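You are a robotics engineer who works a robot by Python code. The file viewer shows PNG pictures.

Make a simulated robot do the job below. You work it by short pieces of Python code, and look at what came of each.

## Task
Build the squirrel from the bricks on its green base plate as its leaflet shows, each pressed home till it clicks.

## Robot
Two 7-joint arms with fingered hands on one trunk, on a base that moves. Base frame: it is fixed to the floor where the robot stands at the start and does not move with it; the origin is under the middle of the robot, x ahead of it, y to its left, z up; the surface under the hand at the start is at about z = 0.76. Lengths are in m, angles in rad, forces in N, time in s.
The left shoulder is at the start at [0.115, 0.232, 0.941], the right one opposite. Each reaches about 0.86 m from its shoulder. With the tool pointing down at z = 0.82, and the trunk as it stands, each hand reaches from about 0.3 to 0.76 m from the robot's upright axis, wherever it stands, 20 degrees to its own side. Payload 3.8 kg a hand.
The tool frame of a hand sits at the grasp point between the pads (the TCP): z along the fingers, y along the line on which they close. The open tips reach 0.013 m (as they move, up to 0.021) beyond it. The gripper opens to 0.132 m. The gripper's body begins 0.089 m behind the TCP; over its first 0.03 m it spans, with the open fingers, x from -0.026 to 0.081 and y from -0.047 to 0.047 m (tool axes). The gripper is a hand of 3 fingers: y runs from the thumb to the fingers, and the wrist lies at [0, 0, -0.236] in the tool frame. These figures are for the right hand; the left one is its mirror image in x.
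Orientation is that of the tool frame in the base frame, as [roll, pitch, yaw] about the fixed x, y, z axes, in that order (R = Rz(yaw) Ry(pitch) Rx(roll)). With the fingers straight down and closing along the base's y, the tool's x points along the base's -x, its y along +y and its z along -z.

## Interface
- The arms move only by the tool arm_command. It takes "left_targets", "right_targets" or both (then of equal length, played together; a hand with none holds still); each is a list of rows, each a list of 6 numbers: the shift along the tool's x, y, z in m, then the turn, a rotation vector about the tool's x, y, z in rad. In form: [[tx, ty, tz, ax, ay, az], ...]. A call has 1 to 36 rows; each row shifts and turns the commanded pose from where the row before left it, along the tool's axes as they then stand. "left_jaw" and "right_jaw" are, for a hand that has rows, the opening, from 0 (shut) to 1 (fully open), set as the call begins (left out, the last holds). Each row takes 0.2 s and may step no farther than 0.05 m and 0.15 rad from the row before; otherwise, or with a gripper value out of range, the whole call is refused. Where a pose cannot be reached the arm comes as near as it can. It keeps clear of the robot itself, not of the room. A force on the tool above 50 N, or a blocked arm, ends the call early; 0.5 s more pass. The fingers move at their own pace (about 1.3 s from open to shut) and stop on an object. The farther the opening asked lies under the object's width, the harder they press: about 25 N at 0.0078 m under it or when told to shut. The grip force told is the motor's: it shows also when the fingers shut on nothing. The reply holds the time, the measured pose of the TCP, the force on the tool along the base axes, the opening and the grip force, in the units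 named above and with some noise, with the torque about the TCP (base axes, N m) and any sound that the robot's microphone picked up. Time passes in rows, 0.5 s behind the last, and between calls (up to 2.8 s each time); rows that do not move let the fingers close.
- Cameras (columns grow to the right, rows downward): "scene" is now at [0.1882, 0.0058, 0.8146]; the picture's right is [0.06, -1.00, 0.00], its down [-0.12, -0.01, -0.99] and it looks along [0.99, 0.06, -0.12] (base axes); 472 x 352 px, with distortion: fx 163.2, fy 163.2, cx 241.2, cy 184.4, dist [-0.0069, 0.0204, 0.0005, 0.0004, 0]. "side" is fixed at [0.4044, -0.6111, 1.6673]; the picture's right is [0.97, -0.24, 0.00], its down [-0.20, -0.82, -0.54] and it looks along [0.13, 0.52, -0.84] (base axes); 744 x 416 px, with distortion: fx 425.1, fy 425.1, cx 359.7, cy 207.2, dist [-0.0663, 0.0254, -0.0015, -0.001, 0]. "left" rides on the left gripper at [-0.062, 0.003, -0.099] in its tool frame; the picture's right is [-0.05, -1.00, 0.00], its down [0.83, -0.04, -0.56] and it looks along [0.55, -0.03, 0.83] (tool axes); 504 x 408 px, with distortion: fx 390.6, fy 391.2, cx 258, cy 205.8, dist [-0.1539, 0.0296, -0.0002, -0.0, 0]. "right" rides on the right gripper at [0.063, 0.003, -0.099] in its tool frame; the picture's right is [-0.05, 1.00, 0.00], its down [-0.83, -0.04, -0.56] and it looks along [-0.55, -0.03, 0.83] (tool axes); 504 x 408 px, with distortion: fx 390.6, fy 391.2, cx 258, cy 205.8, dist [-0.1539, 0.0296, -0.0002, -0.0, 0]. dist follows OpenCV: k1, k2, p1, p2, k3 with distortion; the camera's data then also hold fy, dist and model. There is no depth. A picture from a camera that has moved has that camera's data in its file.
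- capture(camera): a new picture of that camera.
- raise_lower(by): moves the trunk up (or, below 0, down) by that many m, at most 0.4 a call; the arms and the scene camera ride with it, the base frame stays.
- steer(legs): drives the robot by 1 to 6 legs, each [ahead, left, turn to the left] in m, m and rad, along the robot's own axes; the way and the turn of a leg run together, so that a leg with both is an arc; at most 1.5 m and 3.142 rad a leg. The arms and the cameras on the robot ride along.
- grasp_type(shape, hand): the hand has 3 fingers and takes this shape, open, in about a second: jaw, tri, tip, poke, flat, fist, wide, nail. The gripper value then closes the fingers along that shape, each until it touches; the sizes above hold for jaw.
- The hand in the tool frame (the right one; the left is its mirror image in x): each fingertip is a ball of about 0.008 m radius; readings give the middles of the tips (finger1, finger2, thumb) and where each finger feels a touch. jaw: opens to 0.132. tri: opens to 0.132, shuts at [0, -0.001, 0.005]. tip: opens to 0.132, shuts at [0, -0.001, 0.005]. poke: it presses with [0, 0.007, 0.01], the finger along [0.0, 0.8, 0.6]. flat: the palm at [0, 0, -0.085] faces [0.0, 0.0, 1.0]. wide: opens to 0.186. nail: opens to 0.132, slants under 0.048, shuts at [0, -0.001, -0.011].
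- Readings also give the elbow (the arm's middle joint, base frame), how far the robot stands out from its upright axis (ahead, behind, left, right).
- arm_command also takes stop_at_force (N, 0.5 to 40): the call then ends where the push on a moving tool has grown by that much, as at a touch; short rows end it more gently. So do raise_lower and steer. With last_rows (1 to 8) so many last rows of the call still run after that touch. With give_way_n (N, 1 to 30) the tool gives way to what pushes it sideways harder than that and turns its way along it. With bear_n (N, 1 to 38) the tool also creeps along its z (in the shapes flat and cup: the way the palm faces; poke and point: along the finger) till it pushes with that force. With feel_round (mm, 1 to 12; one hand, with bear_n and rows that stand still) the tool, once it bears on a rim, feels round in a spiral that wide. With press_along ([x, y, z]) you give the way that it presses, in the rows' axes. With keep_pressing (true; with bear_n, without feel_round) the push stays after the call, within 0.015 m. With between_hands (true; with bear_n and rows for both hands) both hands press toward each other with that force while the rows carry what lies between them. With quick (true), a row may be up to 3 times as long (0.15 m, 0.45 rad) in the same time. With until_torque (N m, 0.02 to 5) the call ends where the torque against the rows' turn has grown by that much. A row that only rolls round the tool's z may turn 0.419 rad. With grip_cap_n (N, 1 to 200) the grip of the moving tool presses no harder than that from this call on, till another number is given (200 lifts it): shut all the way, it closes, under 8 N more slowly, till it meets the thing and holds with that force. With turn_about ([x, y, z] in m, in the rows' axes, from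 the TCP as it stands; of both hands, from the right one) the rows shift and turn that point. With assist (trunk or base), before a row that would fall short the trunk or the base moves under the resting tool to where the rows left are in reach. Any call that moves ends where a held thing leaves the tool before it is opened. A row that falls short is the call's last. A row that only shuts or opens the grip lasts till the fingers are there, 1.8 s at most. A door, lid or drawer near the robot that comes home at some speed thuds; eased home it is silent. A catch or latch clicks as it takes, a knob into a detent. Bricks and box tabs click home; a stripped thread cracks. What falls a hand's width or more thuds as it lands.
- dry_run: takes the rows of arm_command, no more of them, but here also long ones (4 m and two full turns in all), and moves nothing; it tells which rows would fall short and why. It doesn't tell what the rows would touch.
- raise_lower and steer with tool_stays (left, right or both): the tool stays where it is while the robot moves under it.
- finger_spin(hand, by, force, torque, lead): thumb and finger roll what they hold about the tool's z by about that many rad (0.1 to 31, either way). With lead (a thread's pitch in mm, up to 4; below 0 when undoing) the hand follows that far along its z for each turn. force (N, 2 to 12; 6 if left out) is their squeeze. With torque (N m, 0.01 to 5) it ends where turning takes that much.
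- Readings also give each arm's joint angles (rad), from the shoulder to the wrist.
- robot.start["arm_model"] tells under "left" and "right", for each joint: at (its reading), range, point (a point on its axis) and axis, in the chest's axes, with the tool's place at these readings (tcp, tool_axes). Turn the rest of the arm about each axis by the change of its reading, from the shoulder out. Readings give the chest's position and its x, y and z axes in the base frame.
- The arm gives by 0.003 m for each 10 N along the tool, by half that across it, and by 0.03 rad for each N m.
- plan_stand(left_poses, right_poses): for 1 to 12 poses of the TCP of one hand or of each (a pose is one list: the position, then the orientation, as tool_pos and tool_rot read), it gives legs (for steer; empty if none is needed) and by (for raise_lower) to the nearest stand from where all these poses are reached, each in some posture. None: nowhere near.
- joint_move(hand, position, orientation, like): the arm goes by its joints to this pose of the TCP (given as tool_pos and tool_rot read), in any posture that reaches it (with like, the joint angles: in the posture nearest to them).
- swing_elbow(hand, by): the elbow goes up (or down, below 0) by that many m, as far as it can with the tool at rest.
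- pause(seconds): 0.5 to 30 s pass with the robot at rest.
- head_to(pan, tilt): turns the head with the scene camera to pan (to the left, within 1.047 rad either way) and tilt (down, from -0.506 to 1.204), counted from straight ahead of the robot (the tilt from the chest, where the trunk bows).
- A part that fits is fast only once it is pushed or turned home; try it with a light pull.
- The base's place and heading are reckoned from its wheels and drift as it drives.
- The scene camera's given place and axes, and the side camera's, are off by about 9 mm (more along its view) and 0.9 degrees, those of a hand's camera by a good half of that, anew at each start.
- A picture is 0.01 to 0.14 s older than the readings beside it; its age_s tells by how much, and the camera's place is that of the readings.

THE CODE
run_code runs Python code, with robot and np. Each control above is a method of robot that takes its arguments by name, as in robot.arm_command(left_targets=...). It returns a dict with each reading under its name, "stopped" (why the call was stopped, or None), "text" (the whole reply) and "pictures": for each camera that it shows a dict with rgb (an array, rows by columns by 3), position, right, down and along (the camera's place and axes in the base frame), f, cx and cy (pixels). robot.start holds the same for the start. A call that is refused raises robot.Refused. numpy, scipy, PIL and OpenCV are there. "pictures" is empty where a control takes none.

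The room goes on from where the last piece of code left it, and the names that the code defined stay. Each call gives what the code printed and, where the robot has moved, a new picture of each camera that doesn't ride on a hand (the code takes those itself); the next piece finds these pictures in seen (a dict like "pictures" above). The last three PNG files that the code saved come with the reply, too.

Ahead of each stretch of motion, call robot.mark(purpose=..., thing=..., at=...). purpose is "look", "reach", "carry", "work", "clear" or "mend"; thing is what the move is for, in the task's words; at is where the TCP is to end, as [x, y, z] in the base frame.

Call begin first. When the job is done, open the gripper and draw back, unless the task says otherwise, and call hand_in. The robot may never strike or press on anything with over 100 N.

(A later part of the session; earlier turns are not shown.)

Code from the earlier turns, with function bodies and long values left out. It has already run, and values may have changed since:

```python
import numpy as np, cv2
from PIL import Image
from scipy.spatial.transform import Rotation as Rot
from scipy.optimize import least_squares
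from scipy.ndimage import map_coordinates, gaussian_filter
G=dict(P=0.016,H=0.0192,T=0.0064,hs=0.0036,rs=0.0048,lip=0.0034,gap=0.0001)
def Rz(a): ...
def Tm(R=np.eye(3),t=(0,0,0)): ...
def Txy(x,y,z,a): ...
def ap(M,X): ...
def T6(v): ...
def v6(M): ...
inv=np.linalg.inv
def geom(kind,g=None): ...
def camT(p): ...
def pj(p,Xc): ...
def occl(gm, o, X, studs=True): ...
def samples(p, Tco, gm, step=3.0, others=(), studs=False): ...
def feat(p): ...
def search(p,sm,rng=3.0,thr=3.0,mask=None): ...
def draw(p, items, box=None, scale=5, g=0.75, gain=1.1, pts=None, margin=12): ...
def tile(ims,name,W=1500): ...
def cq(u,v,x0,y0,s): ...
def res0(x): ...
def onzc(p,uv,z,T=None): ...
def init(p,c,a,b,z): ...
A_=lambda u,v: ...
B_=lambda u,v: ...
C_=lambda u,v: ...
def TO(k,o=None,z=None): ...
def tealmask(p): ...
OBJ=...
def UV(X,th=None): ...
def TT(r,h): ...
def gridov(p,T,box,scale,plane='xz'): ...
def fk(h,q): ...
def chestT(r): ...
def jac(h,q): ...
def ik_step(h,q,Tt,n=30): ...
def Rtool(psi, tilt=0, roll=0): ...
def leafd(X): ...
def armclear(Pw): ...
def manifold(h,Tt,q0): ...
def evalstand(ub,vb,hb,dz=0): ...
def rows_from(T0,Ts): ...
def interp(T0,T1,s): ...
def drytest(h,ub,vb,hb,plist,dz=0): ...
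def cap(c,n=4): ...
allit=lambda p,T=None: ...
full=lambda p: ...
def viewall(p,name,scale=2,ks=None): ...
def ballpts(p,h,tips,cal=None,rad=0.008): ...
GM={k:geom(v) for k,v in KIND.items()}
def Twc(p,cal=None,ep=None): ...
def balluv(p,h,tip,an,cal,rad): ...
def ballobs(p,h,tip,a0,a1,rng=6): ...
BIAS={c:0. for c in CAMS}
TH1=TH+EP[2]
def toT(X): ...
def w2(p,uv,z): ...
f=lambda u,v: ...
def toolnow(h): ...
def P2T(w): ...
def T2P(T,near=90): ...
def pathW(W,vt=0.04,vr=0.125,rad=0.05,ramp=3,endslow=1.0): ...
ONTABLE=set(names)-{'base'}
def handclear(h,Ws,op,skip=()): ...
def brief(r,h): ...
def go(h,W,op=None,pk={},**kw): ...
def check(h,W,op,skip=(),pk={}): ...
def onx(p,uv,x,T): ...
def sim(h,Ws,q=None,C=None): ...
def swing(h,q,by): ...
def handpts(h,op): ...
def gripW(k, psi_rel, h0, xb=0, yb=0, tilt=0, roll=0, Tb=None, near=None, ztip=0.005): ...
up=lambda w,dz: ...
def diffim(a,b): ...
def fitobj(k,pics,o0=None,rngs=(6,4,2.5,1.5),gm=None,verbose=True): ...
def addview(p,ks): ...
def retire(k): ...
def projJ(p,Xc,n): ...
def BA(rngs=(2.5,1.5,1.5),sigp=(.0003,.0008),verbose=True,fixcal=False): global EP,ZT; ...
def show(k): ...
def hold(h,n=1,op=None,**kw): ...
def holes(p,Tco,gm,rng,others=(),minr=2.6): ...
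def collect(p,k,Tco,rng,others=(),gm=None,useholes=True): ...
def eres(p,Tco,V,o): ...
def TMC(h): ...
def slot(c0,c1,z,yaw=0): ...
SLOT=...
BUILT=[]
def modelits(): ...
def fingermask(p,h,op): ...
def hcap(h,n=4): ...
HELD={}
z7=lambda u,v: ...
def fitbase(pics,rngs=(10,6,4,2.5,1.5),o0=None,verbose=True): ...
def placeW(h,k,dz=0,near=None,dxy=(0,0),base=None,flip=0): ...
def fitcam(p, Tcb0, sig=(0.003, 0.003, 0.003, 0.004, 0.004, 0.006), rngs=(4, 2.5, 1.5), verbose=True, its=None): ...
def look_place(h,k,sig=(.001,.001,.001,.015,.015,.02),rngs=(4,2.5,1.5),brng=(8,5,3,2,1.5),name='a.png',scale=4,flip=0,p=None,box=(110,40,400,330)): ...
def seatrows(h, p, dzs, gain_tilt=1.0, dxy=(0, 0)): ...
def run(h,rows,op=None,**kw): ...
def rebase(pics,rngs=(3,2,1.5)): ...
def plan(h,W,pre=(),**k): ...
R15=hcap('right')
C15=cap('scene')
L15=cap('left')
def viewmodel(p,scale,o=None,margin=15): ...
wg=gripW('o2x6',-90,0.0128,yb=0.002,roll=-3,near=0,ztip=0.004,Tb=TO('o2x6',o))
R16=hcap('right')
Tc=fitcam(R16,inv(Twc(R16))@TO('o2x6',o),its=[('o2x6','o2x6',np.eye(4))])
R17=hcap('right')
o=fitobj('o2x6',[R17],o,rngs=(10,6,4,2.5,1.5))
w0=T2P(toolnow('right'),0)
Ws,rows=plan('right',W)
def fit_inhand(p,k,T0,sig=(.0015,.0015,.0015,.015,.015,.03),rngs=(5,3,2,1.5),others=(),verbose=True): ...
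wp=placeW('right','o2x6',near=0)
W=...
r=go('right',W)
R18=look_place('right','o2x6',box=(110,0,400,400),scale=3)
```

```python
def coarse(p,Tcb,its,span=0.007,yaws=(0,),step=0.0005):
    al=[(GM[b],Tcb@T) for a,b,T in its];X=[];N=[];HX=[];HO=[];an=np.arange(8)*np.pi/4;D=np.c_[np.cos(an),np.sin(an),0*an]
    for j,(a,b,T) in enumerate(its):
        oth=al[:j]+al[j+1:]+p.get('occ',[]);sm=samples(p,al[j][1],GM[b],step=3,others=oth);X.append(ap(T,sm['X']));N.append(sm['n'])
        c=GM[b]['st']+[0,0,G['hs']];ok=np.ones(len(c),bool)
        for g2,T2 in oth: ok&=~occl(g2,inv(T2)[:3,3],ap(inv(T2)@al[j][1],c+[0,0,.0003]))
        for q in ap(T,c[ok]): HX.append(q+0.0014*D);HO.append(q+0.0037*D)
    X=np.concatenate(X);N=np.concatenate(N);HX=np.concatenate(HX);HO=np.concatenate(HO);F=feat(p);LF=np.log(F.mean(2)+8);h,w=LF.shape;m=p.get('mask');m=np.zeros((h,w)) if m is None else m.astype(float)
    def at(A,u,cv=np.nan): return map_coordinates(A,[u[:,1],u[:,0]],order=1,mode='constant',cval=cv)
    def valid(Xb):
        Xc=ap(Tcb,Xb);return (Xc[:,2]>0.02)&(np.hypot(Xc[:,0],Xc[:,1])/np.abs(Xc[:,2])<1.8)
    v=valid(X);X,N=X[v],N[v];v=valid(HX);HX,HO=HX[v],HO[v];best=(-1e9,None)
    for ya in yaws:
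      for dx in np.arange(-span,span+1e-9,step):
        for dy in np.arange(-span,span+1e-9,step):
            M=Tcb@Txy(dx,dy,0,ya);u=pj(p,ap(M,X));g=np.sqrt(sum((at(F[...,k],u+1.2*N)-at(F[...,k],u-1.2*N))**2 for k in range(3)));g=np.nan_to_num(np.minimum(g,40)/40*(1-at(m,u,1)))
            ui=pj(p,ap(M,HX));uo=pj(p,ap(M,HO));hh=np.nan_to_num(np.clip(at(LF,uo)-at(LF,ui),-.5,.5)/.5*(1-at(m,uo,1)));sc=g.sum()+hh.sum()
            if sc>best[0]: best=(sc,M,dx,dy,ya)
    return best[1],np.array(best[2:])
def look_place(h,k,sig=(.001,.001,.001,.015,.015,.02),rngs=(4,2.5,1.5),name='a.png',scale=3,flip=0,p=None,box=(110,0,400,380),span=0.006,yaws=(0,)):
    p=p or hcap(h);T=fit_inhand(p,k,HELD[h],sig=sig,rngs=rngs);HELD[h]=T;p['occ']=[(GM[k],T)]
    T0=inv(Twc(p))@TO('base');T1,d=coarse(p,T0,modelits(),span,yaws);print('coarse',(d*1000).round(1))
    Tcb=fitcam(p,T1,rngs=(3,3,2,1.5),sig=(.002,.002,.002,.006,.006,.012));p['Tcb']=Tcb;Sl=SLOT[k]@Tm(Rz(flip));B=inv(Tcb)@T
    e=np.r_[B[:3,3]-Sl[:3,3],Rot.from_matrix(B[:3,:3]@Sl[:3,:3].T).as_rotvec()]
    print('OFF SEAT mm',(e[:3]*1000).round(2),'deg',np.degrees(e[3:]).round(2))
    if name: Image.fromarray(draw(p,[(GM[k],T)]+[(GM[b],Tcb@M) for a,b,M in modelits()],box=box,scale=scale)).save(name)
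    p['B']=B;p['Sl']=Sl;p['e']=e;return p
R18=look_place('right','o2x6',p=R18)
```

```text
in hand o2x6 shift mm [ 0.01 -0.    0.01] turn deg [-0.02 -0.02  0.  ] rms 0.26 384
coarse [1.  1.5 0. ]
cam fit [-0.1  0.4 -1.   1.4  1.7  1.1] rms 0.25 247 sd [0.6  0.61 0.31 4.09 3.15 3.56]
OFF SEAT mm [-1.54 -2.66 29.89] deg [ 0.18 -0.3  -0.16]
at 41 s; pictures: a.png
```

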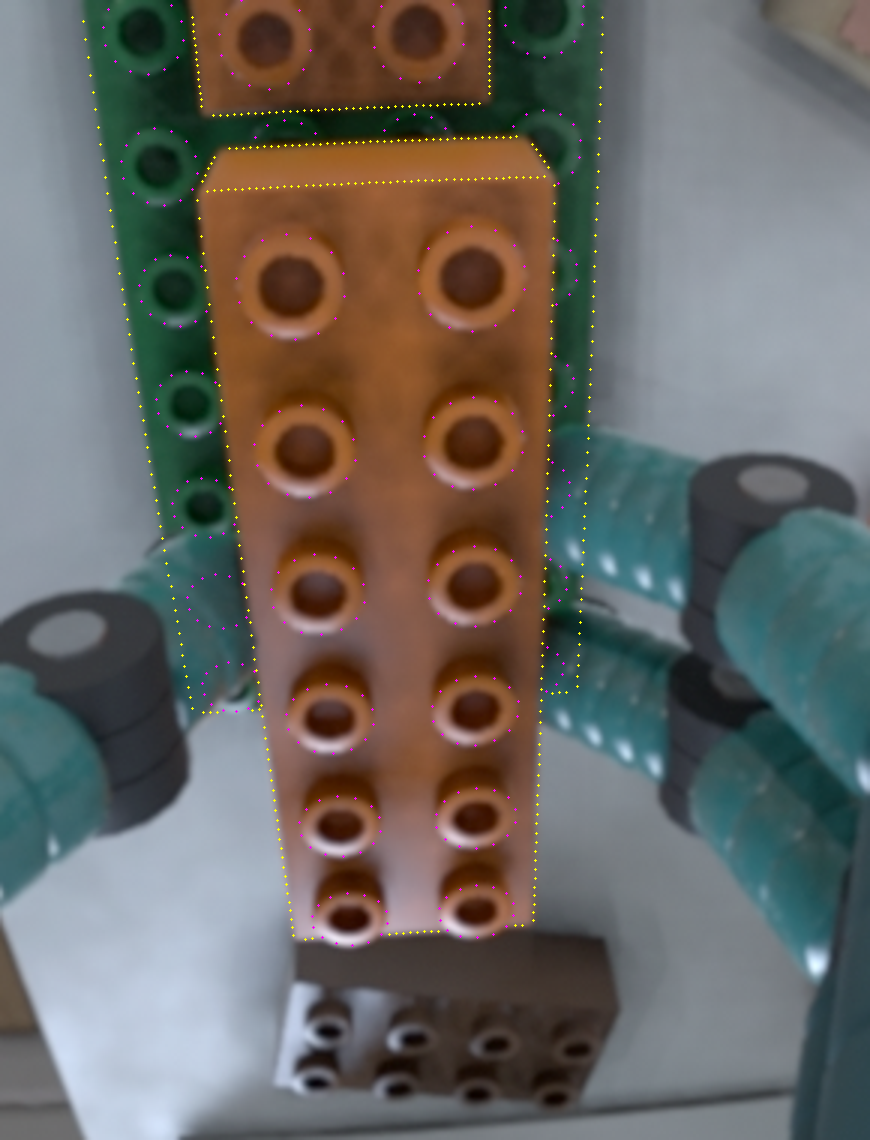

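```python
rows,dn,_=seatrows('right',R18,[(0.027,.5),(0.021,1),(0.014,1),(0.0095,1),(0.008,1)],dxy=(-0.002,0))
r=run('right',rows)
R19=look_place('right','o2x6')
```

```text
t=42.3 stop=None pose=[0.3976, 0.1675, 0.7915, 0.8064, -0.4584, -3.529] F=[0.7, -0.4, -0.8] Tq=[0.0, 0.05, 0.01] open=0.0277 grip=24.3
  elbow=[ 0.523 -0.07   1.15 ] armclear=[0.042 0.144] q=[2.028, 0.246, -1.695, 1.88, 1.447, -1.192, 2.227] chest=[0.1479, 0.0003, 1.1262]
  | right_touch: [[0.0116, 0.0164, 0.0042], [-0.0104, 0.0155, 0.0058], [0.0003, -0.0158, 0.0043]]
  | right joints allow a turn about the tool's z of: [1.047, -5.236]
in hand o2x6 shift mm [0.08 0.02 0.1 ] turn deg [ 0.03 -0.08 -0.03] rms 0.22 344
coarse [1. 0. 0.]
cam fit [-0.7  0.4 -0.1 -0.4  3.5  2.7] rms 0.31 279 sd [0.46 0.41 0.22 3.   2.92 3.04]
OFF SEAT mm [-1.29  0.25  8.85] deg [ 0.25 -0.54 -0.16]
at 42 s; pictures: scene, side, a.png
```

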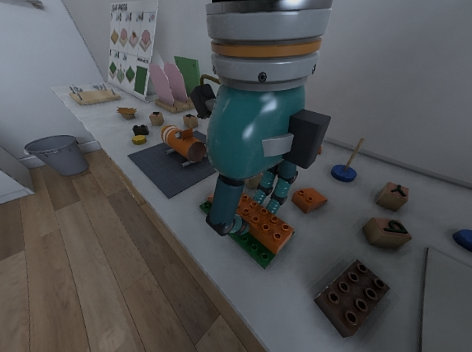

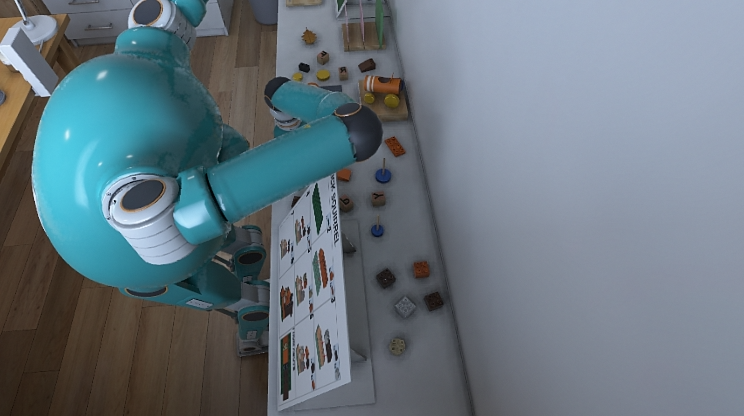

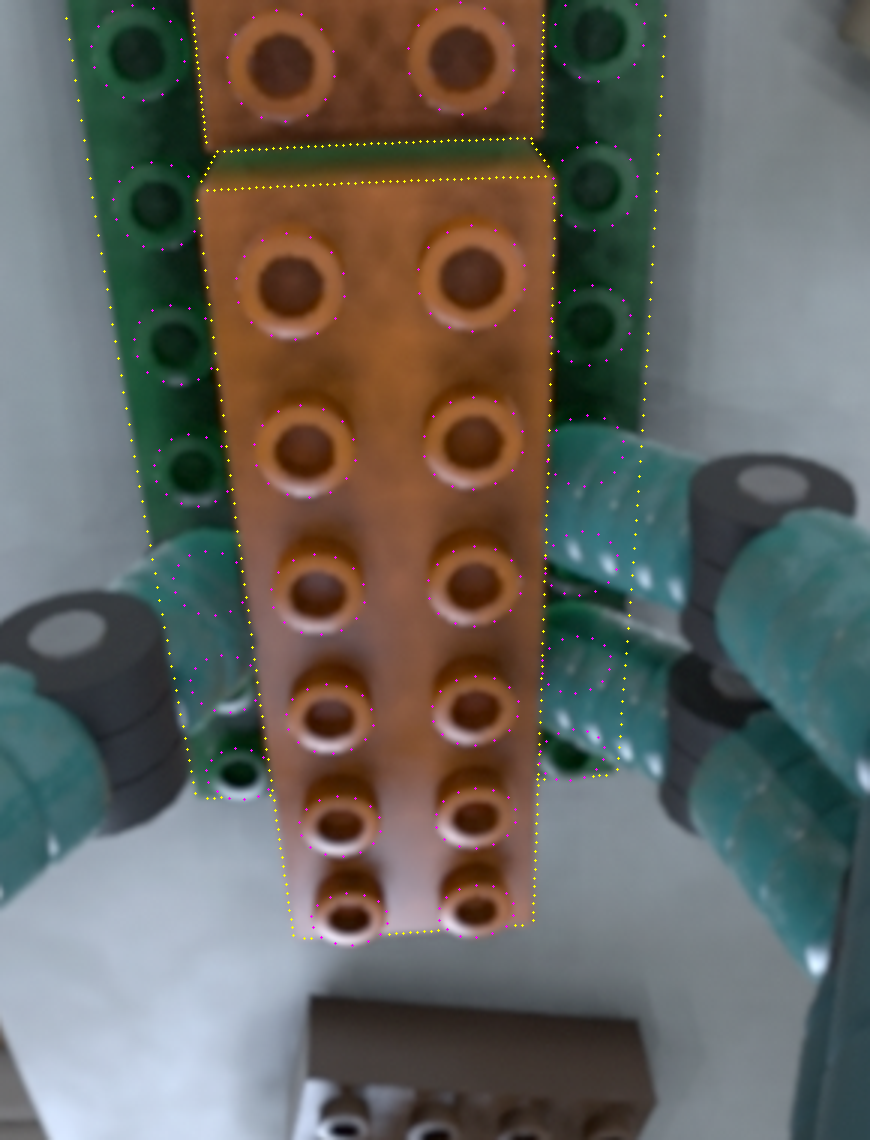

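```python
robot.mark(purpose='work',thing='orange 2x6 brick',at=P2T(wp)[:3,3].round(3).tolist())
rows,dn,_=seatrows('right',R19,[(0.007,.7),(0.0052,1)],gain_tilt=0.7,dxy=(0,0))
r=run('right',rows)
R20=look_place('right','o2x6',name=None,span=0.003)
if np.hypot(*R20['e'][:2])<0.001:
    rows,dn,_=seatrows('right',R20,[(0.005,1)])
    r=run('right',[[0]*6]*4,bear_n=32,feel_round=2,press_along=[float(x) for x in dn])
    R21=look_place('right','o2x6',sig=(.002,.002,.002,.03,.03,.03),rngs=(8,5,3,2,1.5))
    print('tips in brick',ap(inv(TMC('right')@HELD['right']),r['right_fingertips']).round(4))
```

```text
t=43.0 stop=None pose=[0.3967, 0.1686, 0.7872, 1.494, -0.1719, -3.8155] F=[0.0, 0.2, -0.4] Tq=[0.0, -0.01, -0.02] open=0.0277 grip=25.3
  elbow=[ 0.523 -0.065  1.145] armclear=[0.041 0.145] q=[2.026, 0.236, -1.7, 1.871, 1.445, -1.196, 2.218] chest=[0.148, 0.0003, 1.1262]
  | right_touch: [[0.0119, 0.016, 0.0034], [-0.0106, 0.0143, 0.0051], [-0.0003, -0.0159, 0.0036]]
  | right joints allow a turn about the tool's z of: [1.047, -5.236]
in hand o2x6 shift mm [0.04 0.02 0.06] turn deg [ 0.04 -0.07 -0.03] rms 0.23 343
coarse [1.5 0.  0. ]
cam fit [-0.6  0.1  0.2  2.2  2.9  2.7] rms 0.29 281 sd [0.42 0.41 0.22 3.03 2.79 2.88]
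OFF SEAT mm [-0.86 -0.17  5.52] deg [ 0.03 -0.16  0.35]
t=59.9 stop=None pose=[0.3939, 0.168, 0.7855, 1.494, -0.1719, -3.8155] F=[-0.5, -2.1, 8.2] Tq=[-0.01, 0.11, 0.0] open=0.0289 grip=25.3
  elbow=[ 0.522 -0.065  1.137] armclear=[0.035 0.145] q=[1.995, 0.234, -1.682, 1.871, 1.422, -1.223, 2.218] chest=[0.1475, 0.0001, 1.1264]
  | left_mean force: [-0.03, 0.05, 0.02]
  | right_mean force: [0.13, -0.61, 4.28]
  | right_touch: [[0.0116, 0.0164, 0.0036], [-0.0108, 0.0152, 0.0041], [0.0007, -0.0179, 0.0059]]
  | right joints allow a turn about the tool's z of: [1.047, -5.236]
  | the right tool went since the first touch: [-0.002, -0.0004, 0.0]
in hand o2x6 shift mm [-0.11  0.3   0.47] turn deg [-1.29 -0.03  0.12] rms 0.27 347
coarse [-1.5  3.5  0. ]
cam fit [-0.2  0.1 -1.6  4.2  5.7 -3.2] rms 0.3 266 sd [0.4  0.45 0.21 3.36 2.71 2.86]
OFF SEAT mm [0.05 0.13 3.66] deg [-1.24 -0.07  0.05]
tips in brick [[ 0.0124 -0.0215  0.0111]
 [-0.0116 -0.0212  0.0104]
 [-0.0007  0.0207  0.0108]]
at 60 s; pictures: scene, side, a.png
```

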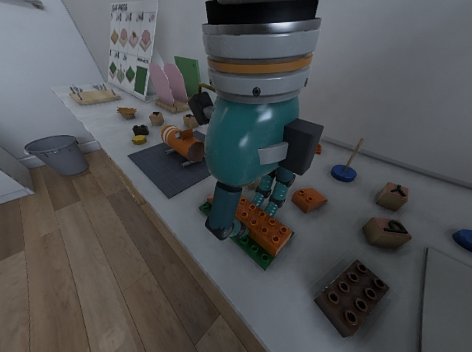

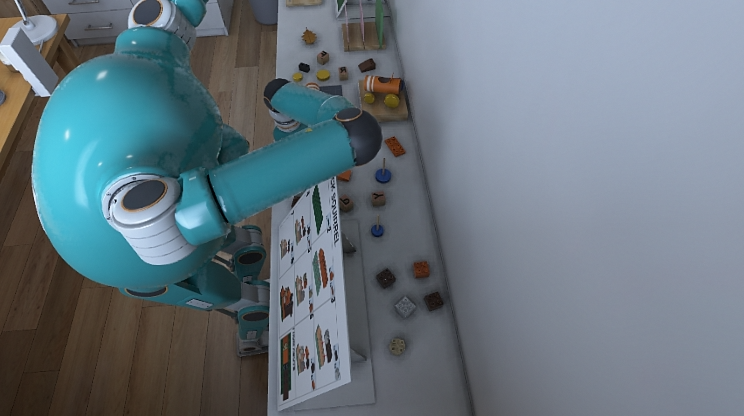

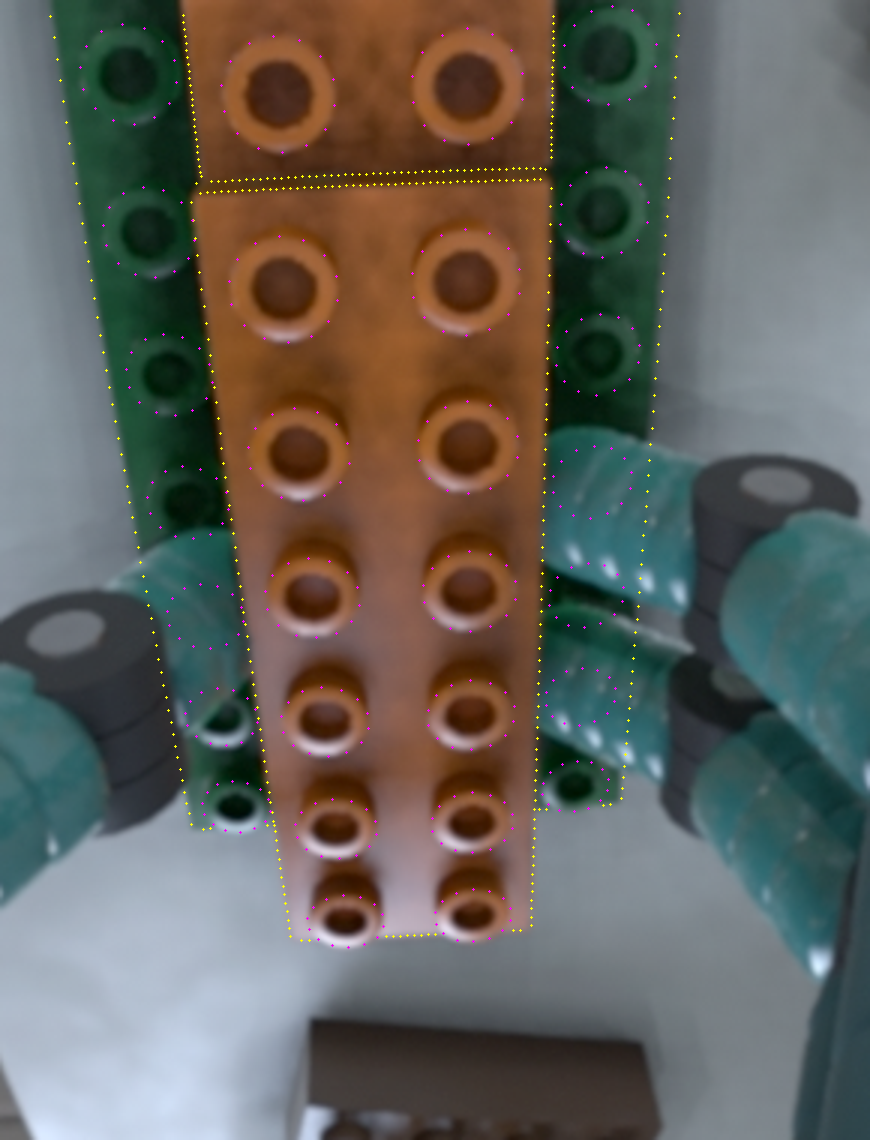

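```python
rows,dn,_=seatrows('right',R21,[(0.003,1)])
r=run('right',[[0]*6]*8,bear_n=32,press_along=[float(x) for x in dn])
R22=look_place('right','o2x6',sig=(.002,.002,.002,.03,.03,.03),rngs=(8,5,3,2,1.5))
print('tips in brick',ap(inv(TMC('right')@HELD['right']),r['right_fingertips']).round(4))
```

```text
t=61.7 stop=None pose=[0.3939, 0.1686, 0.7853, 1.4367, -0.2865, -3.4144] F=[-2.2, -6.2, 32.5] Tq=[-0.02, 0.36, 0.02] open=0.031 grip=25.2
  elbow=[ 0.523 -0.069  1.133] armclear=[0.031 0.146] q=[1.986, 0.236, -1.681, 1.866, 1.421, -1.22, 2.21] chest=[0.1459, -0.0016, 1.1252]
  | left_mean force: [-0.06, 0.12, 0.14]
  | right_mean force: [-1.95, -4.96, 27.88]
  | right_touch: [[0.0116, 0.0164, 0.0042], [-0.0114, 0.0164, 0.0043], [-0.0008, -0.0177, 0.0069]]
  | right joints allow a turn about the tool's z of: [1.047, -5.236]
in hand o2x6 shift mm [-0.21 -1.45  1.17] turn deg [ 1.26  0.4  -0.02] rms 0.25 342
coarse [-1.5  2.5  0. ]
cam fit [-0.6  0.3 -1.7  4.5  9.1 -2.1] rms 0.3 270 sd [0.4  0.44 0.21 3.28 2.76 2.84]
OFF SEAT mm [-0.06  0.04  3.07] deg [0.55 0.08 0.04]
tips in brick [[ 0.0119 -0.0215  0.0111]
 [-0.011  -0.0208  0.0097]
 [-0.      0.0215  0.0094]]
at 62 s; pictures: scene, side, a.png
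```

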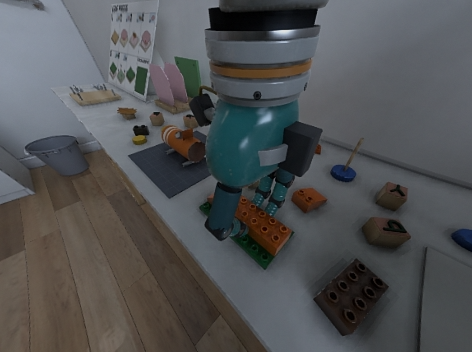

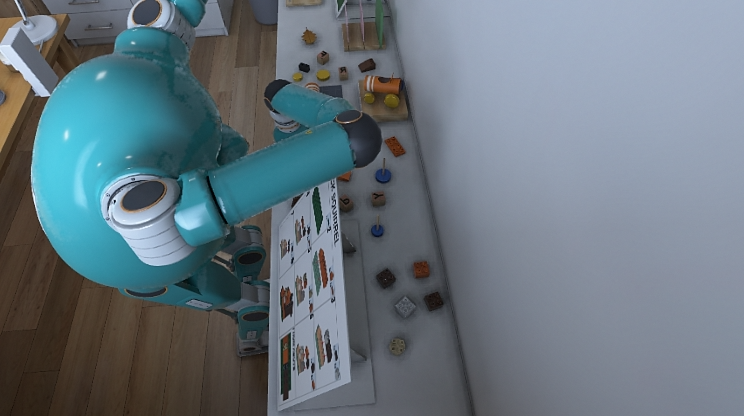

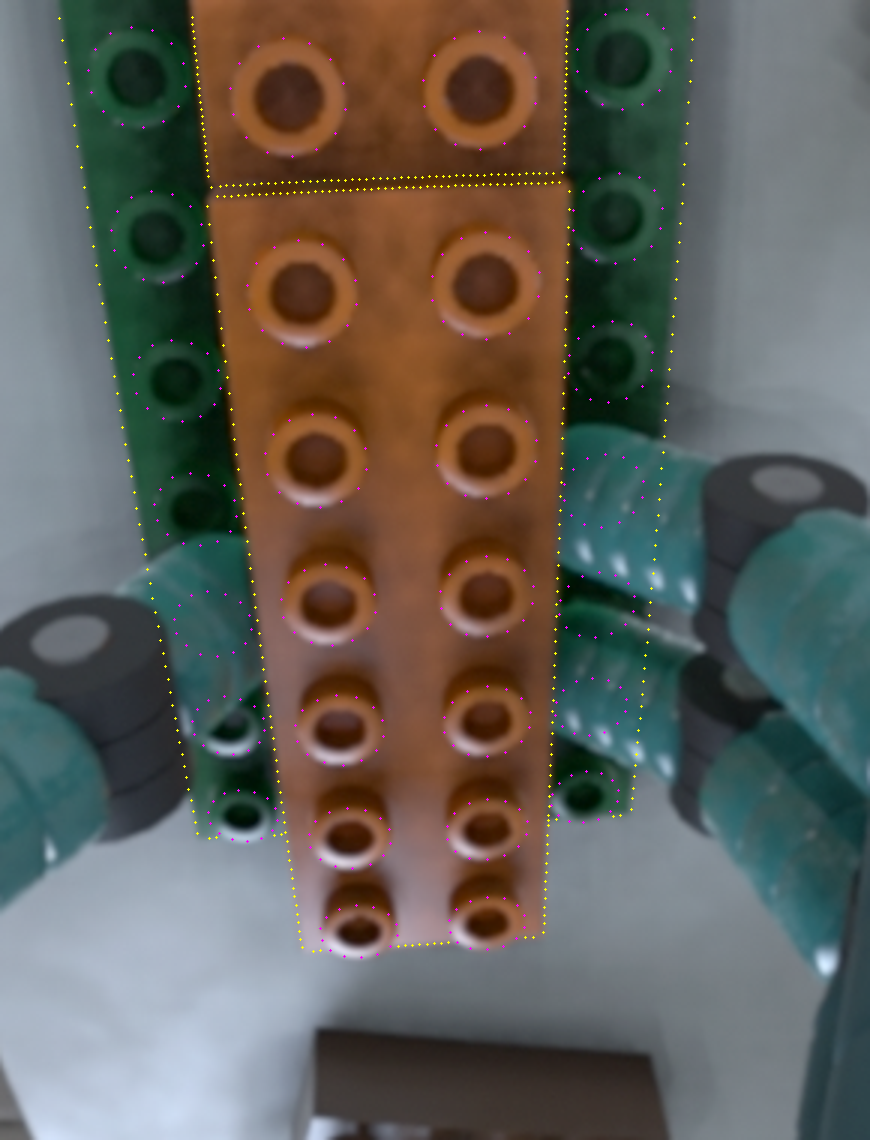

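```python
r=robot.pause(seconds=0.5);brief(r,'right')
```

```text
t=62.2 stop=None pose=[0.3939, 0.1687, 0.7853, 1.4367, -0.2865, -3.4144] F=[-3.0, -5.1, 32.4] Tq=[0.02, 0.37, 0.01] open=0.031 grip=24.9
  elbow=[ 0.523 -0.069  1.133] armclear=[0.031 0.146] q=[1.986, 0.236, -1.679, 1.866, 1.422, -1.22, 2.21] chest=[0.1459, -0.0016, 1.1252]
  | left_mean force: [0.08, -0.04, 0.33]
  | right_mean force: [-2.41, -6.24, 32.81]
  | right_touch: [[0.0114, 0.0174, 0.0039], [-0.0108, 0.016, 0.0037], [-0.0006, -0.0186, 0.0075]]
at 62 s; pictures: scene, side
```

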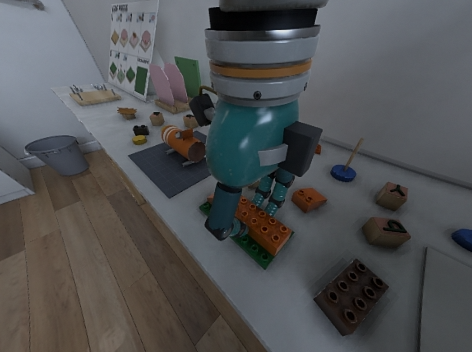

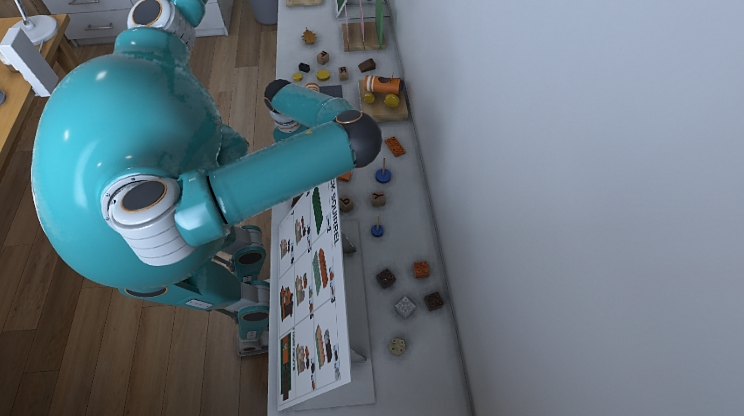

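```python
def vrows(h,ds):
    d=toolnow(h)[:3,:3].T@np.array([0,0,1.]);return [list(d*x)+[0,0,0] for x in ds]
r=run('right',vrows('right',[.005,.004]))
r=run('right',vrows('right',[.002,.008,.011,.007]),op=0.04)
R23=hcap('right')
def look_model(h,p,its,span=0.006,yaws=(0,),name='a.png',box=None,scale=2.5):
    T1,d=coarse(p,inv(Twc(p))@TO('base'),its,span,yaws);print('coarse',(d*1000).round(1))
    Tcb=fitcam(p,T1,rngs=(3,3,2,1.5),sig=(.002,.002,.002,.006,.006,.012),its=its);p['Tcb']=Tcb
    if name: Image.fromarray(draw(p,[(GM[b],Tcb@M) for a,b,M in its],box=box or full(p),scale=scale)).save(name)
    Tw=Twc(p)@Tcb;o=np.r_[Tw[:2,3],np.arctan2(Tw[1,0],Tw[0,0])];print('base',toT([*o[:2],0])[:2].round(4),np.degrees(o[2]-TH1).round(2));return Tcb,o
Tcb,o=look_model('right',R23,modelits()+[('base','o2x6',Tm(t=(0,0,.003))@SLOT['o2x6'])])
print('tool in plate frame',v6(inv(Tcb)@inv(TMC('right'))).round(4))
```

```text
t=62.9 stop=None pose=[0.3947, 0.1678, 0.7845, 1.4367, -0.1719, -3.7009] F=[-0.7, -0.5, 6.3] Tq=[0.03, 0.06, -0.07] open=0.0298 grip=24.5
  elbow=[ 0.525 -0.068  1.138] armclear=[0.03  0.144] q=[1.988, 0.236, -1.677, 1.869, 1.419, -1.227, 2.217] chest=[0.1479, -0.0003, 1.1238]
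  | right_touch: [[0.0123, 0.0177, 0.0039], [-0.0105, 0.0159, 0.004], [-0.0004, -0.0164, 0.0041]]
  | right joints allow a turn about the tool's z of: [1.047, -5.236]
t=64.2 stop=None pose=[0.3948, 0.1693, 0.8087, 1.4367, -0.0573, -3.8155] F=[-0.1, -0.5, -0.2] Tq=[0.01, 0.01, 0.0] open=0.0396 grip=0.1
  elbow=[ 0.523 -0.074  1.147] armclear=[0.046 0.143] q=[2.023, 0.258, -1.634, 1.897, 1.461, -1.26, 2.215] chest=[0.1483, -0.0002, 1.124]
  | right joints allow a turn about the tool's z of: [0.698, -5.236]
coarse [-0.5  0.5  0. ]
cam fit [-0.1  0.4 -1.   3.2  4.8 -9.2] rms 0.27 650 sd [0.36 0.39 0.17 2.47 2.28 1.5 ]
base [0.3959 0.1846] 90.22
tool in plate frame [-1.6000e-02  9.0000e-04  4.7600e-02  3.0726e+00  3.1400e-02 -1.1000e-03]
at 64 s; pictures: scene, side, a.png
```

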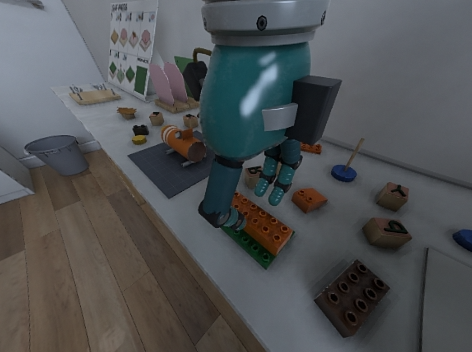

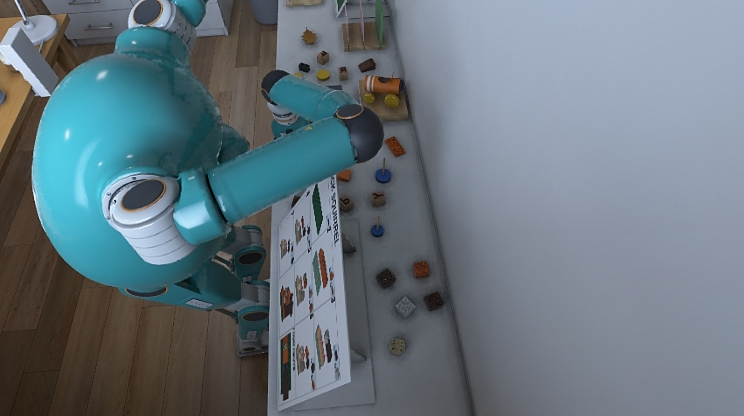

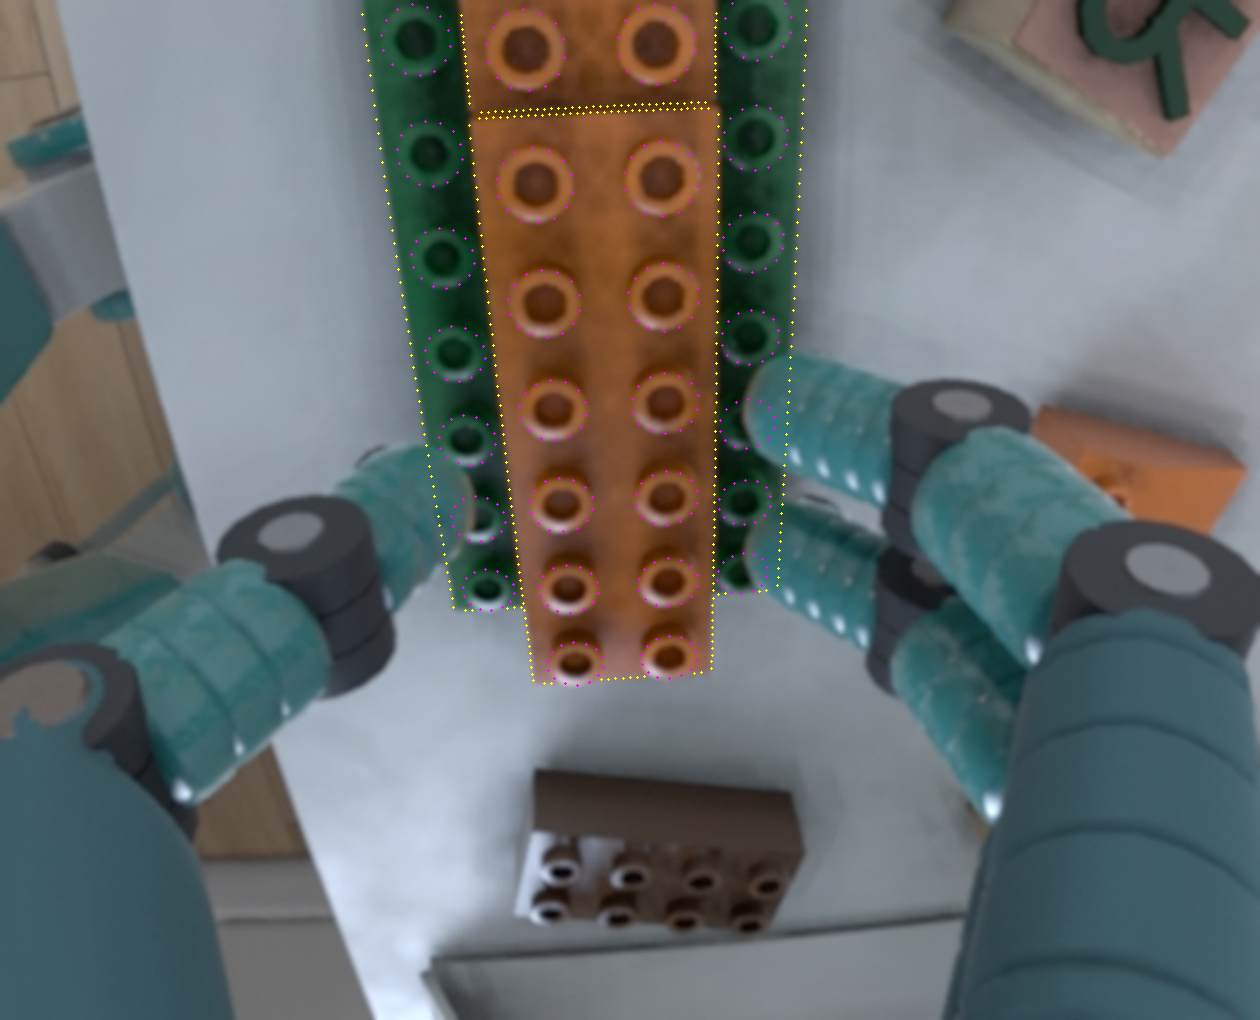

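```python
retire('base');OBJ['base']=o
r=run('right',vrows('right',[.001]),op=0.0)
def down(h): return [float(x) for x in toolnow(h)[:3,:3].T@np.array([0,0,-1.])]
r=run('right',[[0]*6]*8,bear_n=36,press_along=down('right'))
print(r['right_fingertips'])
R24=hcap('right')
def fitdz(p,k,Tcb,dz0=0,flip=0):
    # height of brick k over its seat, fitted together with the plate
    out=[]
    its=[it for it in modelits() if it[1]!=k]
    Tcb=fitcam(p,Tcb,rngs=(3,2,1.5),sig=(.002,.002,.002,.006,.006,.012),its=its+[('base',k,Tm(t=(0,0,dz0))@SLOT[k])],verbose=False)
    x=np.r_[np.zeros(6),dz0,0,0];c=SLOT[k][:3,3]
    Tk=lambda x:Tm(t=c+[0,0,x[6]])@Tm(Rot.from_rotvec([x[7],x[8],0]).as_matrix())@Tm(SLOT[k][:3,:3])
    for rng in (4,3,2,1.5):
        al=[(b,T) for a,b,T in its]+[(k,Tk(x))];oc=[(GM[b],T6(x)@Tcb@T) for b,T in al];ob=[]
        for j,(b,T) in enumerate(al):
            q=collect(p,b,oc[j][1],rng,others=oc[:j]+oc[j+1:]+p.get('occ',[]))
            if len(q['w'])>3:
                cc=pj(p,ap(oc[j][1],GM[b]['V'].mean(0)[None]))[0];q['b']=np.sign(((q['u']-cc)*q['n']).sum(1))*(q['nv']==1)*q['w']*BIAS[p['cam']];ob.append((b,T,q))
        s=least_squares(lambda x:np.concatenate([(eres(p,T6(x)@Tcb@(Tk(x) if b==k else T),None,q)+q['b'])/1.2 for b,T,q in ob]+[x/[.002,.002,.002,.006,.006,.012,.01,.05,.05]]),x,loss='soft_l1',f_scale=0.7,x_scale=[.001]*3+[.01]*3+[.001,.01,.01]);x=s.x
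    sd=np.sqrt(np.diag(inv(s.jac.T@s.jac)));print(k,'proud by mm',(x[6]*1000).round(2),'+-',(sd[6]*1000).round(2),'tilt deg',np.degrees(x[7:]).round(2));return x[6]
Tcb,o=look_model('right',R24,modelits()+[('base','o2x6',SLOT['o2x6'])]);fitdz(R24,'o2x6',Tcb)
```

```text
t=64.8 stop=None pose=[0.3948, 0.1684, 0.8109, 1.3221, -0.1719, -3.9874] F=[-0.5, -0.4, -0.2] Tq=[-0.02, 0.0, 0.01] open=0.0281 grip=0.1
  elbow=[ 0.523 -0.074  1.15 ] armclear=[0.047 0.143] q=[2.023, 0.258, -1.632, 1.895, 1.463, -1.262, 2.215] chest=[0.1483, -0.0002, 1.124]
  | right joints allow a turn about the tool's z of: [0.698, -5.236]
t=67.1 stop=None pose=[0.395, 0.1677, 0.7972, 1.6086, -0.2865, -3.9874] F=[-0.3, -5.6, 37.5] Tq=[-0.07, 0.07, 0.09] open=0.0043 grip=25.1
  elbow=[ 0.524 -0.074  1.14 ] armclear=[0.038 0.145] q=[1.998, 0.246, -1.651, 1.881, 1.431, -1.251, 2.213] chest=[0.1464, -0.0008, 1.125]
  | left_mean force: [0.12, 0.12, 0.19]
  | right_mean force: [0.74, -3.93, 22.72]
  | right_touch: [[0.0087, 0.0, 0.0092], [-0.0097, 0.0009, 0.0082], [0.0003, -0.0066, 0.0103]]
  | right joints allow a turn about the tool's z of: [1.047, -5.236]
  | heard: click
[[0.0116, 0.0043, 0.0016], [-0.0117, 0.0045, 0.0019], [0.0002, -0.0054, 0.0008]]
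coarse [ 1.  -2.5  0. ]
cam fit [ -1.3   0.7  -0.3   3.9  19.5 -21.9] rms 0.28 450 sd [0.42 0.42 0.19 3.   2.79 2.08]
base [0.3993 0.1857] 91.89
o2x6 proud by mm 0.25 +- 0.32 tilt deg [-0.25  0.17]
at 67 s; pictures: scene, side, a.png
```

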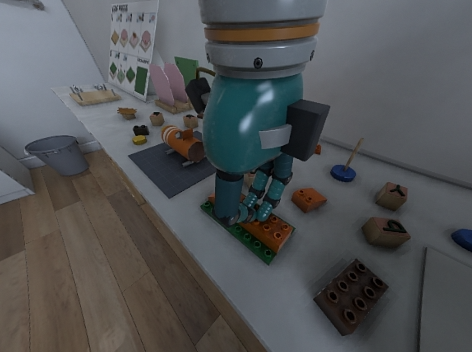

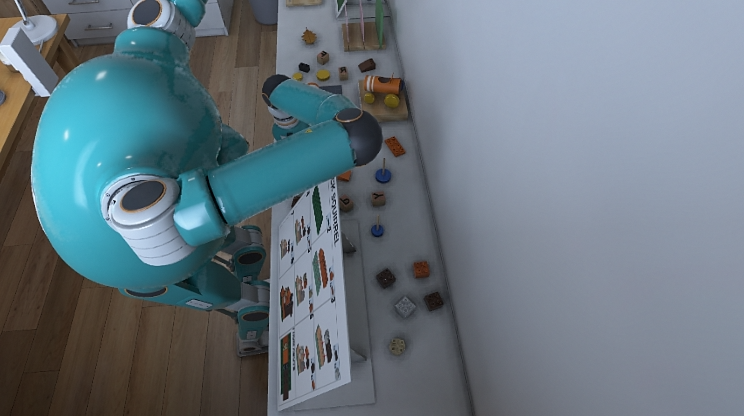

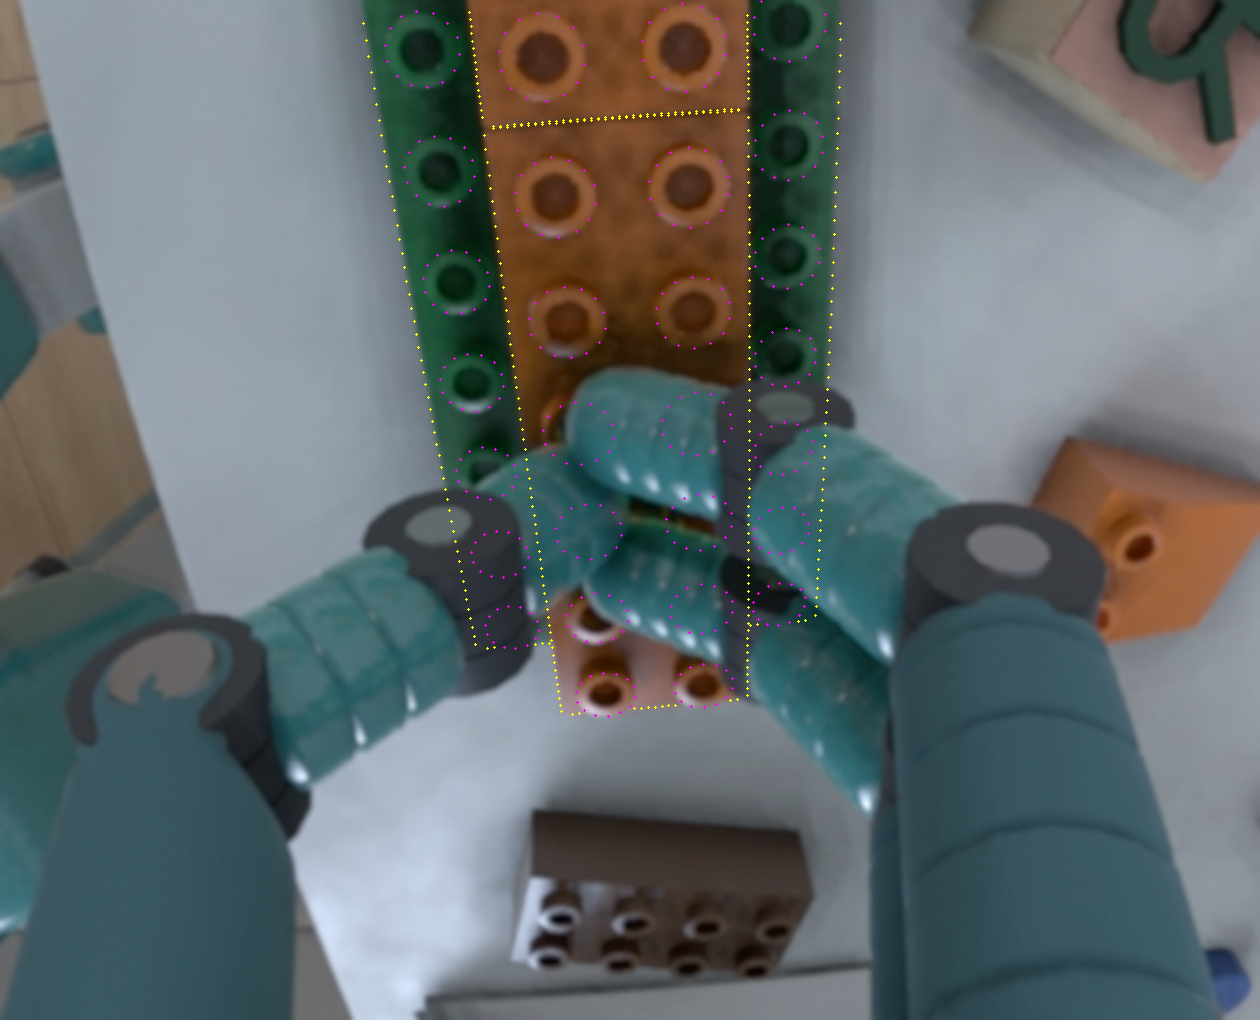

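```python
BUILT.append('o2x6');retire('base');OBJ['base']=o
C24=cap('scene');OBJ['br2x4']=fitobj('br2x4',[C24],rngs=(3,2,1.5))
wg=gripW('br2x4',0,0.012,tilt=4,near=0,ztip=0.004);print(wg.round(4),handclear('right',[wg,up(wg,.02),up(wg,.04),up(wg,.06)],0.078,('br2x4',)))
w0=T2P(toolnow('right'),0)
legs={'br2x4':[up(wg,.05),wg],'pl3':[up(wg,.06)+[0,.005,0,0,0,0],(.399,.154,.85,92,4),(.399,.154,.80,92,4)],
'white':[(.399,.154,.9,90,0),(.61,.1,.92,39,0),(.611,-.239,.92,39,0),(.611,-.239,.775,39,0)],'pl4':[(.611,-.239,.92,39,0),(.61,.1,.92,39,0),(.399,.2,.88,0,0),(.399,.2,.80,0,0)],
'br1':[(.399,.2,.9,0,0),(.61,.1,.92,30,0),(.6,-.17,.92,30,0),(.579,-.169,.775,30,0)],'pl5':[(.6,-.17,.92,30,0),(.61,.1,.92,30,0),(.399,.138,.88,0,0),(.399,.138,.82,0,0)],
'tan':[(.399,.14,.9,0,0),(.61,.1,.92,0,0),(.61,-.32,.92,-5,0),(.584,-.324,.775,-5,0)]}
for by in (0.04,0.07,0.1):
    q,_=sim('right',pathW([w0,up(w0,0.04)]));q=swing('right',q,by);w=up(w0,.04);print('swing',by,q.round(2))
    for k,W in legs.items():
        Ws=pathW([w]+W);q,s_=sim('right',Ws,q);w=Ws[-1];print('  ',k,s_)
```

```text
br2x4 uv [0.4026 0.0445] yaw -13.66 rms 0.41 117
[  0.4026   0.0447   0.776  -13.6589   4.       0.    ] {'b': 0.011, 'leaflet': 0.014, 'oslope3': 0.067, 'Y': 0.093}
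swing 0.04 [ 2.2   0.27 -1.7   1.92  1.6  -1.14  2.21]
   br2x4 leaf/wall [0.011 0.124] err 0.0000 elbow [ 0.543 -0.149  1.175] margin j4 0.31
   pl3 leaf/wall [0.015 0.124] err 0.0000 elbow [ 0.519 -0.071  1.179] margin j4 0.31
   white leaf/wall [0.04  0.066] err 0.0000 elbow [ 0.454 -0.429  1.182] margin j4 0.51
   pl4 leaf/wall [0.042 0.066] err 0.0000 elbow [ 0.494 -0.031  1.201] margin j4 0.52
   br1 leaf/wall [0.031 0.069] err 0.0000 elbow [ 0.482 -0.396  1.18 ] margin j4 0.45
   pl5 leaf/wall [0.034 0.07 ] err 0.0000 elbow [ 0.513 -0.081  1.226] margin j4 0.45
   tan leaf/wall [0.017 0.067] err 0.0000 elbow [ 0.401 -0.468  1.2  ] margin j3 0.48
swing 0.07 [ 2.3   0.25 -1.79  1.91  1.68 -1.01  2.2 ]
   br2x4 leaf/wall [0.021 0.134] err 0.0000 elbow [ 0.533 -0.126  1.208] margin j4 0.32
   pl3 leaf/wall [0.026 0.135] err 0.0000 elbow [ 0.51  -0.061  1.201] margin j4 0.32
   white leaf/wall [0.044 0.066] err 0.0000 elbow [ 0.459 -0.42   1.195] margin j3 0.51
   pl4 leaf/wall [0.047 0.066] err 0.0000 elbow [ 0.477 -0.017  1.227] margin j3 0.52
   br1 leaf/wall [0.034 0.069] err 0.0000 elbow [ 0.487 -0.385  1.197] margin j4 0.45
   pl5 leaf/wall [0.037 0.07 ] err 0.0000 elbow [ 0.494 -0.063  1.256] margin j4 0.45
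   tan leaf/wall [0.021 0.067] err 0.0000 elbow [ 0.408 -0.46   1.211] margin j3 0.31
swing 0.1 [ 2.43  0.22 -1.89  1.91  1.78 -0.87  2.17]
   br2x4 leaf/wall [0.034 0.155] err 0.0000 elbow [ 0.512 -0.093  1.246] margin j4 0.32
   pl3 leaf/wall [0.038 0.156] err 0.0000 elbow [ 0.499 -0.049  1.223] margin j4 0.32
   white leaf/wall [0.049 0.066] err 0.0000 elbow [ 0.465 -0.409  1.209] margin j3 0.38
   pl4 leaf/wall [0.052 0.066] err 0.0000 elbow [ 0.456 -0.002  1.25 ] margin j3 0.38
   br1 leaf/wall [0.037 0.069] err 0.0000 elbow [ 0.492 -0.37   1.215] margin j3 0.37
   pl5 leaf/wall [0.04 0.07] err 0.0000 elbow [ 0.468 -0.042  1.285] margin j3 0.37
   tan leaf/wall [0.026 0.067] err 0.0000 elbow [ 0.416 -0.45   1.224] margin j3 0.14
at 67 s; pictures: none, as the robot has not moved
```

```python
robot.mark(purpose='clear',thing='orange 2x6 brick',at=P2T(up(w0,0.045))[:3,3].round(3).tolist())
r=run('right',vrows('right',[.007,.014,.018,.012,.005]))
robot.mark(purpose='reach',thing='brown 2x4 brick',at=P2T(wg)[:3,3].round(3).tolist())
r=robot.swing_elbow(hand='right',by=0.1);brief(r,'right')
W=[up(wg,0.062)+[0,.012,0,0,0,0],up(wg,0.04)+[0,.002,0,0,0,0]]
Ws,rows=plan('right',W,rad=0.02,vt=0.03);hc=handclear('right',Ws,0.08);print(len(rows),hc,sim('right',Ws)[1],sim('right',list(Ws)+[wg])[1])
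if min(hc.values())>0.008:
    r=go('right',W,op=0.078,pk=dict(rad=0.02,vt=0.03))
    R25=hcap('right');C25=cap('scene');L25=cap('left');o=fitobj('br2x4',[R25],rngs=(8,6,4,2.5,1.5));OBJ['br2x4']=o;viewall(R25,'a.png',2.5,ks=['br2x4'])
```

```text
t=68.5 stop=None pose=[0.3948, 0.1696, 0.8413, 1.3221, -0.1719, -3.7009] F=[0.2, -0.9, 0.9] Tq=[-0.01, 0.02, 0.0] open=0.0017 grip=17.7
  elbow=[ 0.525 -0.077  1.163] armclear=[0.066 0.141] q=[2.054, 0.284, -1.567, 1.918, 1.515, -1.311, 2.203] chest=[0.1485, -0.0012, 1.1249]
  | right_touch: [[0.0083, 0.0012, 0.0101], [-0.0091, 0.0004, 0.009], [0.0002, -0.0061, 0.0105]]
  | right joints allow a turn about the tool's z of: [0.698, -5.061]
t=69.8 stop=None pose=[0.3944, 0.1694, 0.8395, 1.3221, -0.1719, -3.7009] F=[-0.5, 0.0, -0.1] Tq=[-0.01, 0.02, -0.03] open=0.0012 grip=17.6
  elbow=[ 0.476 -0.039  1.266] armclear=[0.129 0.189] q=[2.428, 0.218, -1.881, 1.911, 1.789, -0.874, 2.162] chest=[0.1485, -0.0004, 1.1254]
  | right_touch: [[0.0074, 0.0006, 0.0107], [-0.0084, 0.0001, 0.0102], [-0.0007, -0.006, 0.0108]]
8 {'leaflet': 0.019, 'br2x4': 0.022, 'b': 0.026, 'R': 0.05} leaf/wall [0.057 0.16 ] err 0.0000 elbow [ 0.507 -0.108  1.276] margin j4 0.31 leaf/wall [0.035 0.154] err 0.0000 elbow [ 0.513 -0.091  1.247] margin j4 0.31
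t=71.9 stop=None pose=[0.402, 0.0469, 0.8191, -13.804, 4.2399, -0.034] F=[-0.8, 0.4, 0.0] Tq=[0.02, -0.01, 0.0] open=0.0777 grip=0.1
  elbow=[ 0.506 -0.107  1.28 ] armclear=[0.059 0.161] q=[2.421, 0.447, -2.061, 2.213, 1.691, -0.764, 2.431] chest=[0.1493, -0.0, 1.1217]
  | right joints allow a turn about the tool's z of: [1.396, -5.411]
br2x4 uv [0.4032 0.0458] yaw -13.44 rms 0.41 223
at 72 s; pictures: scene, side, a.png
```

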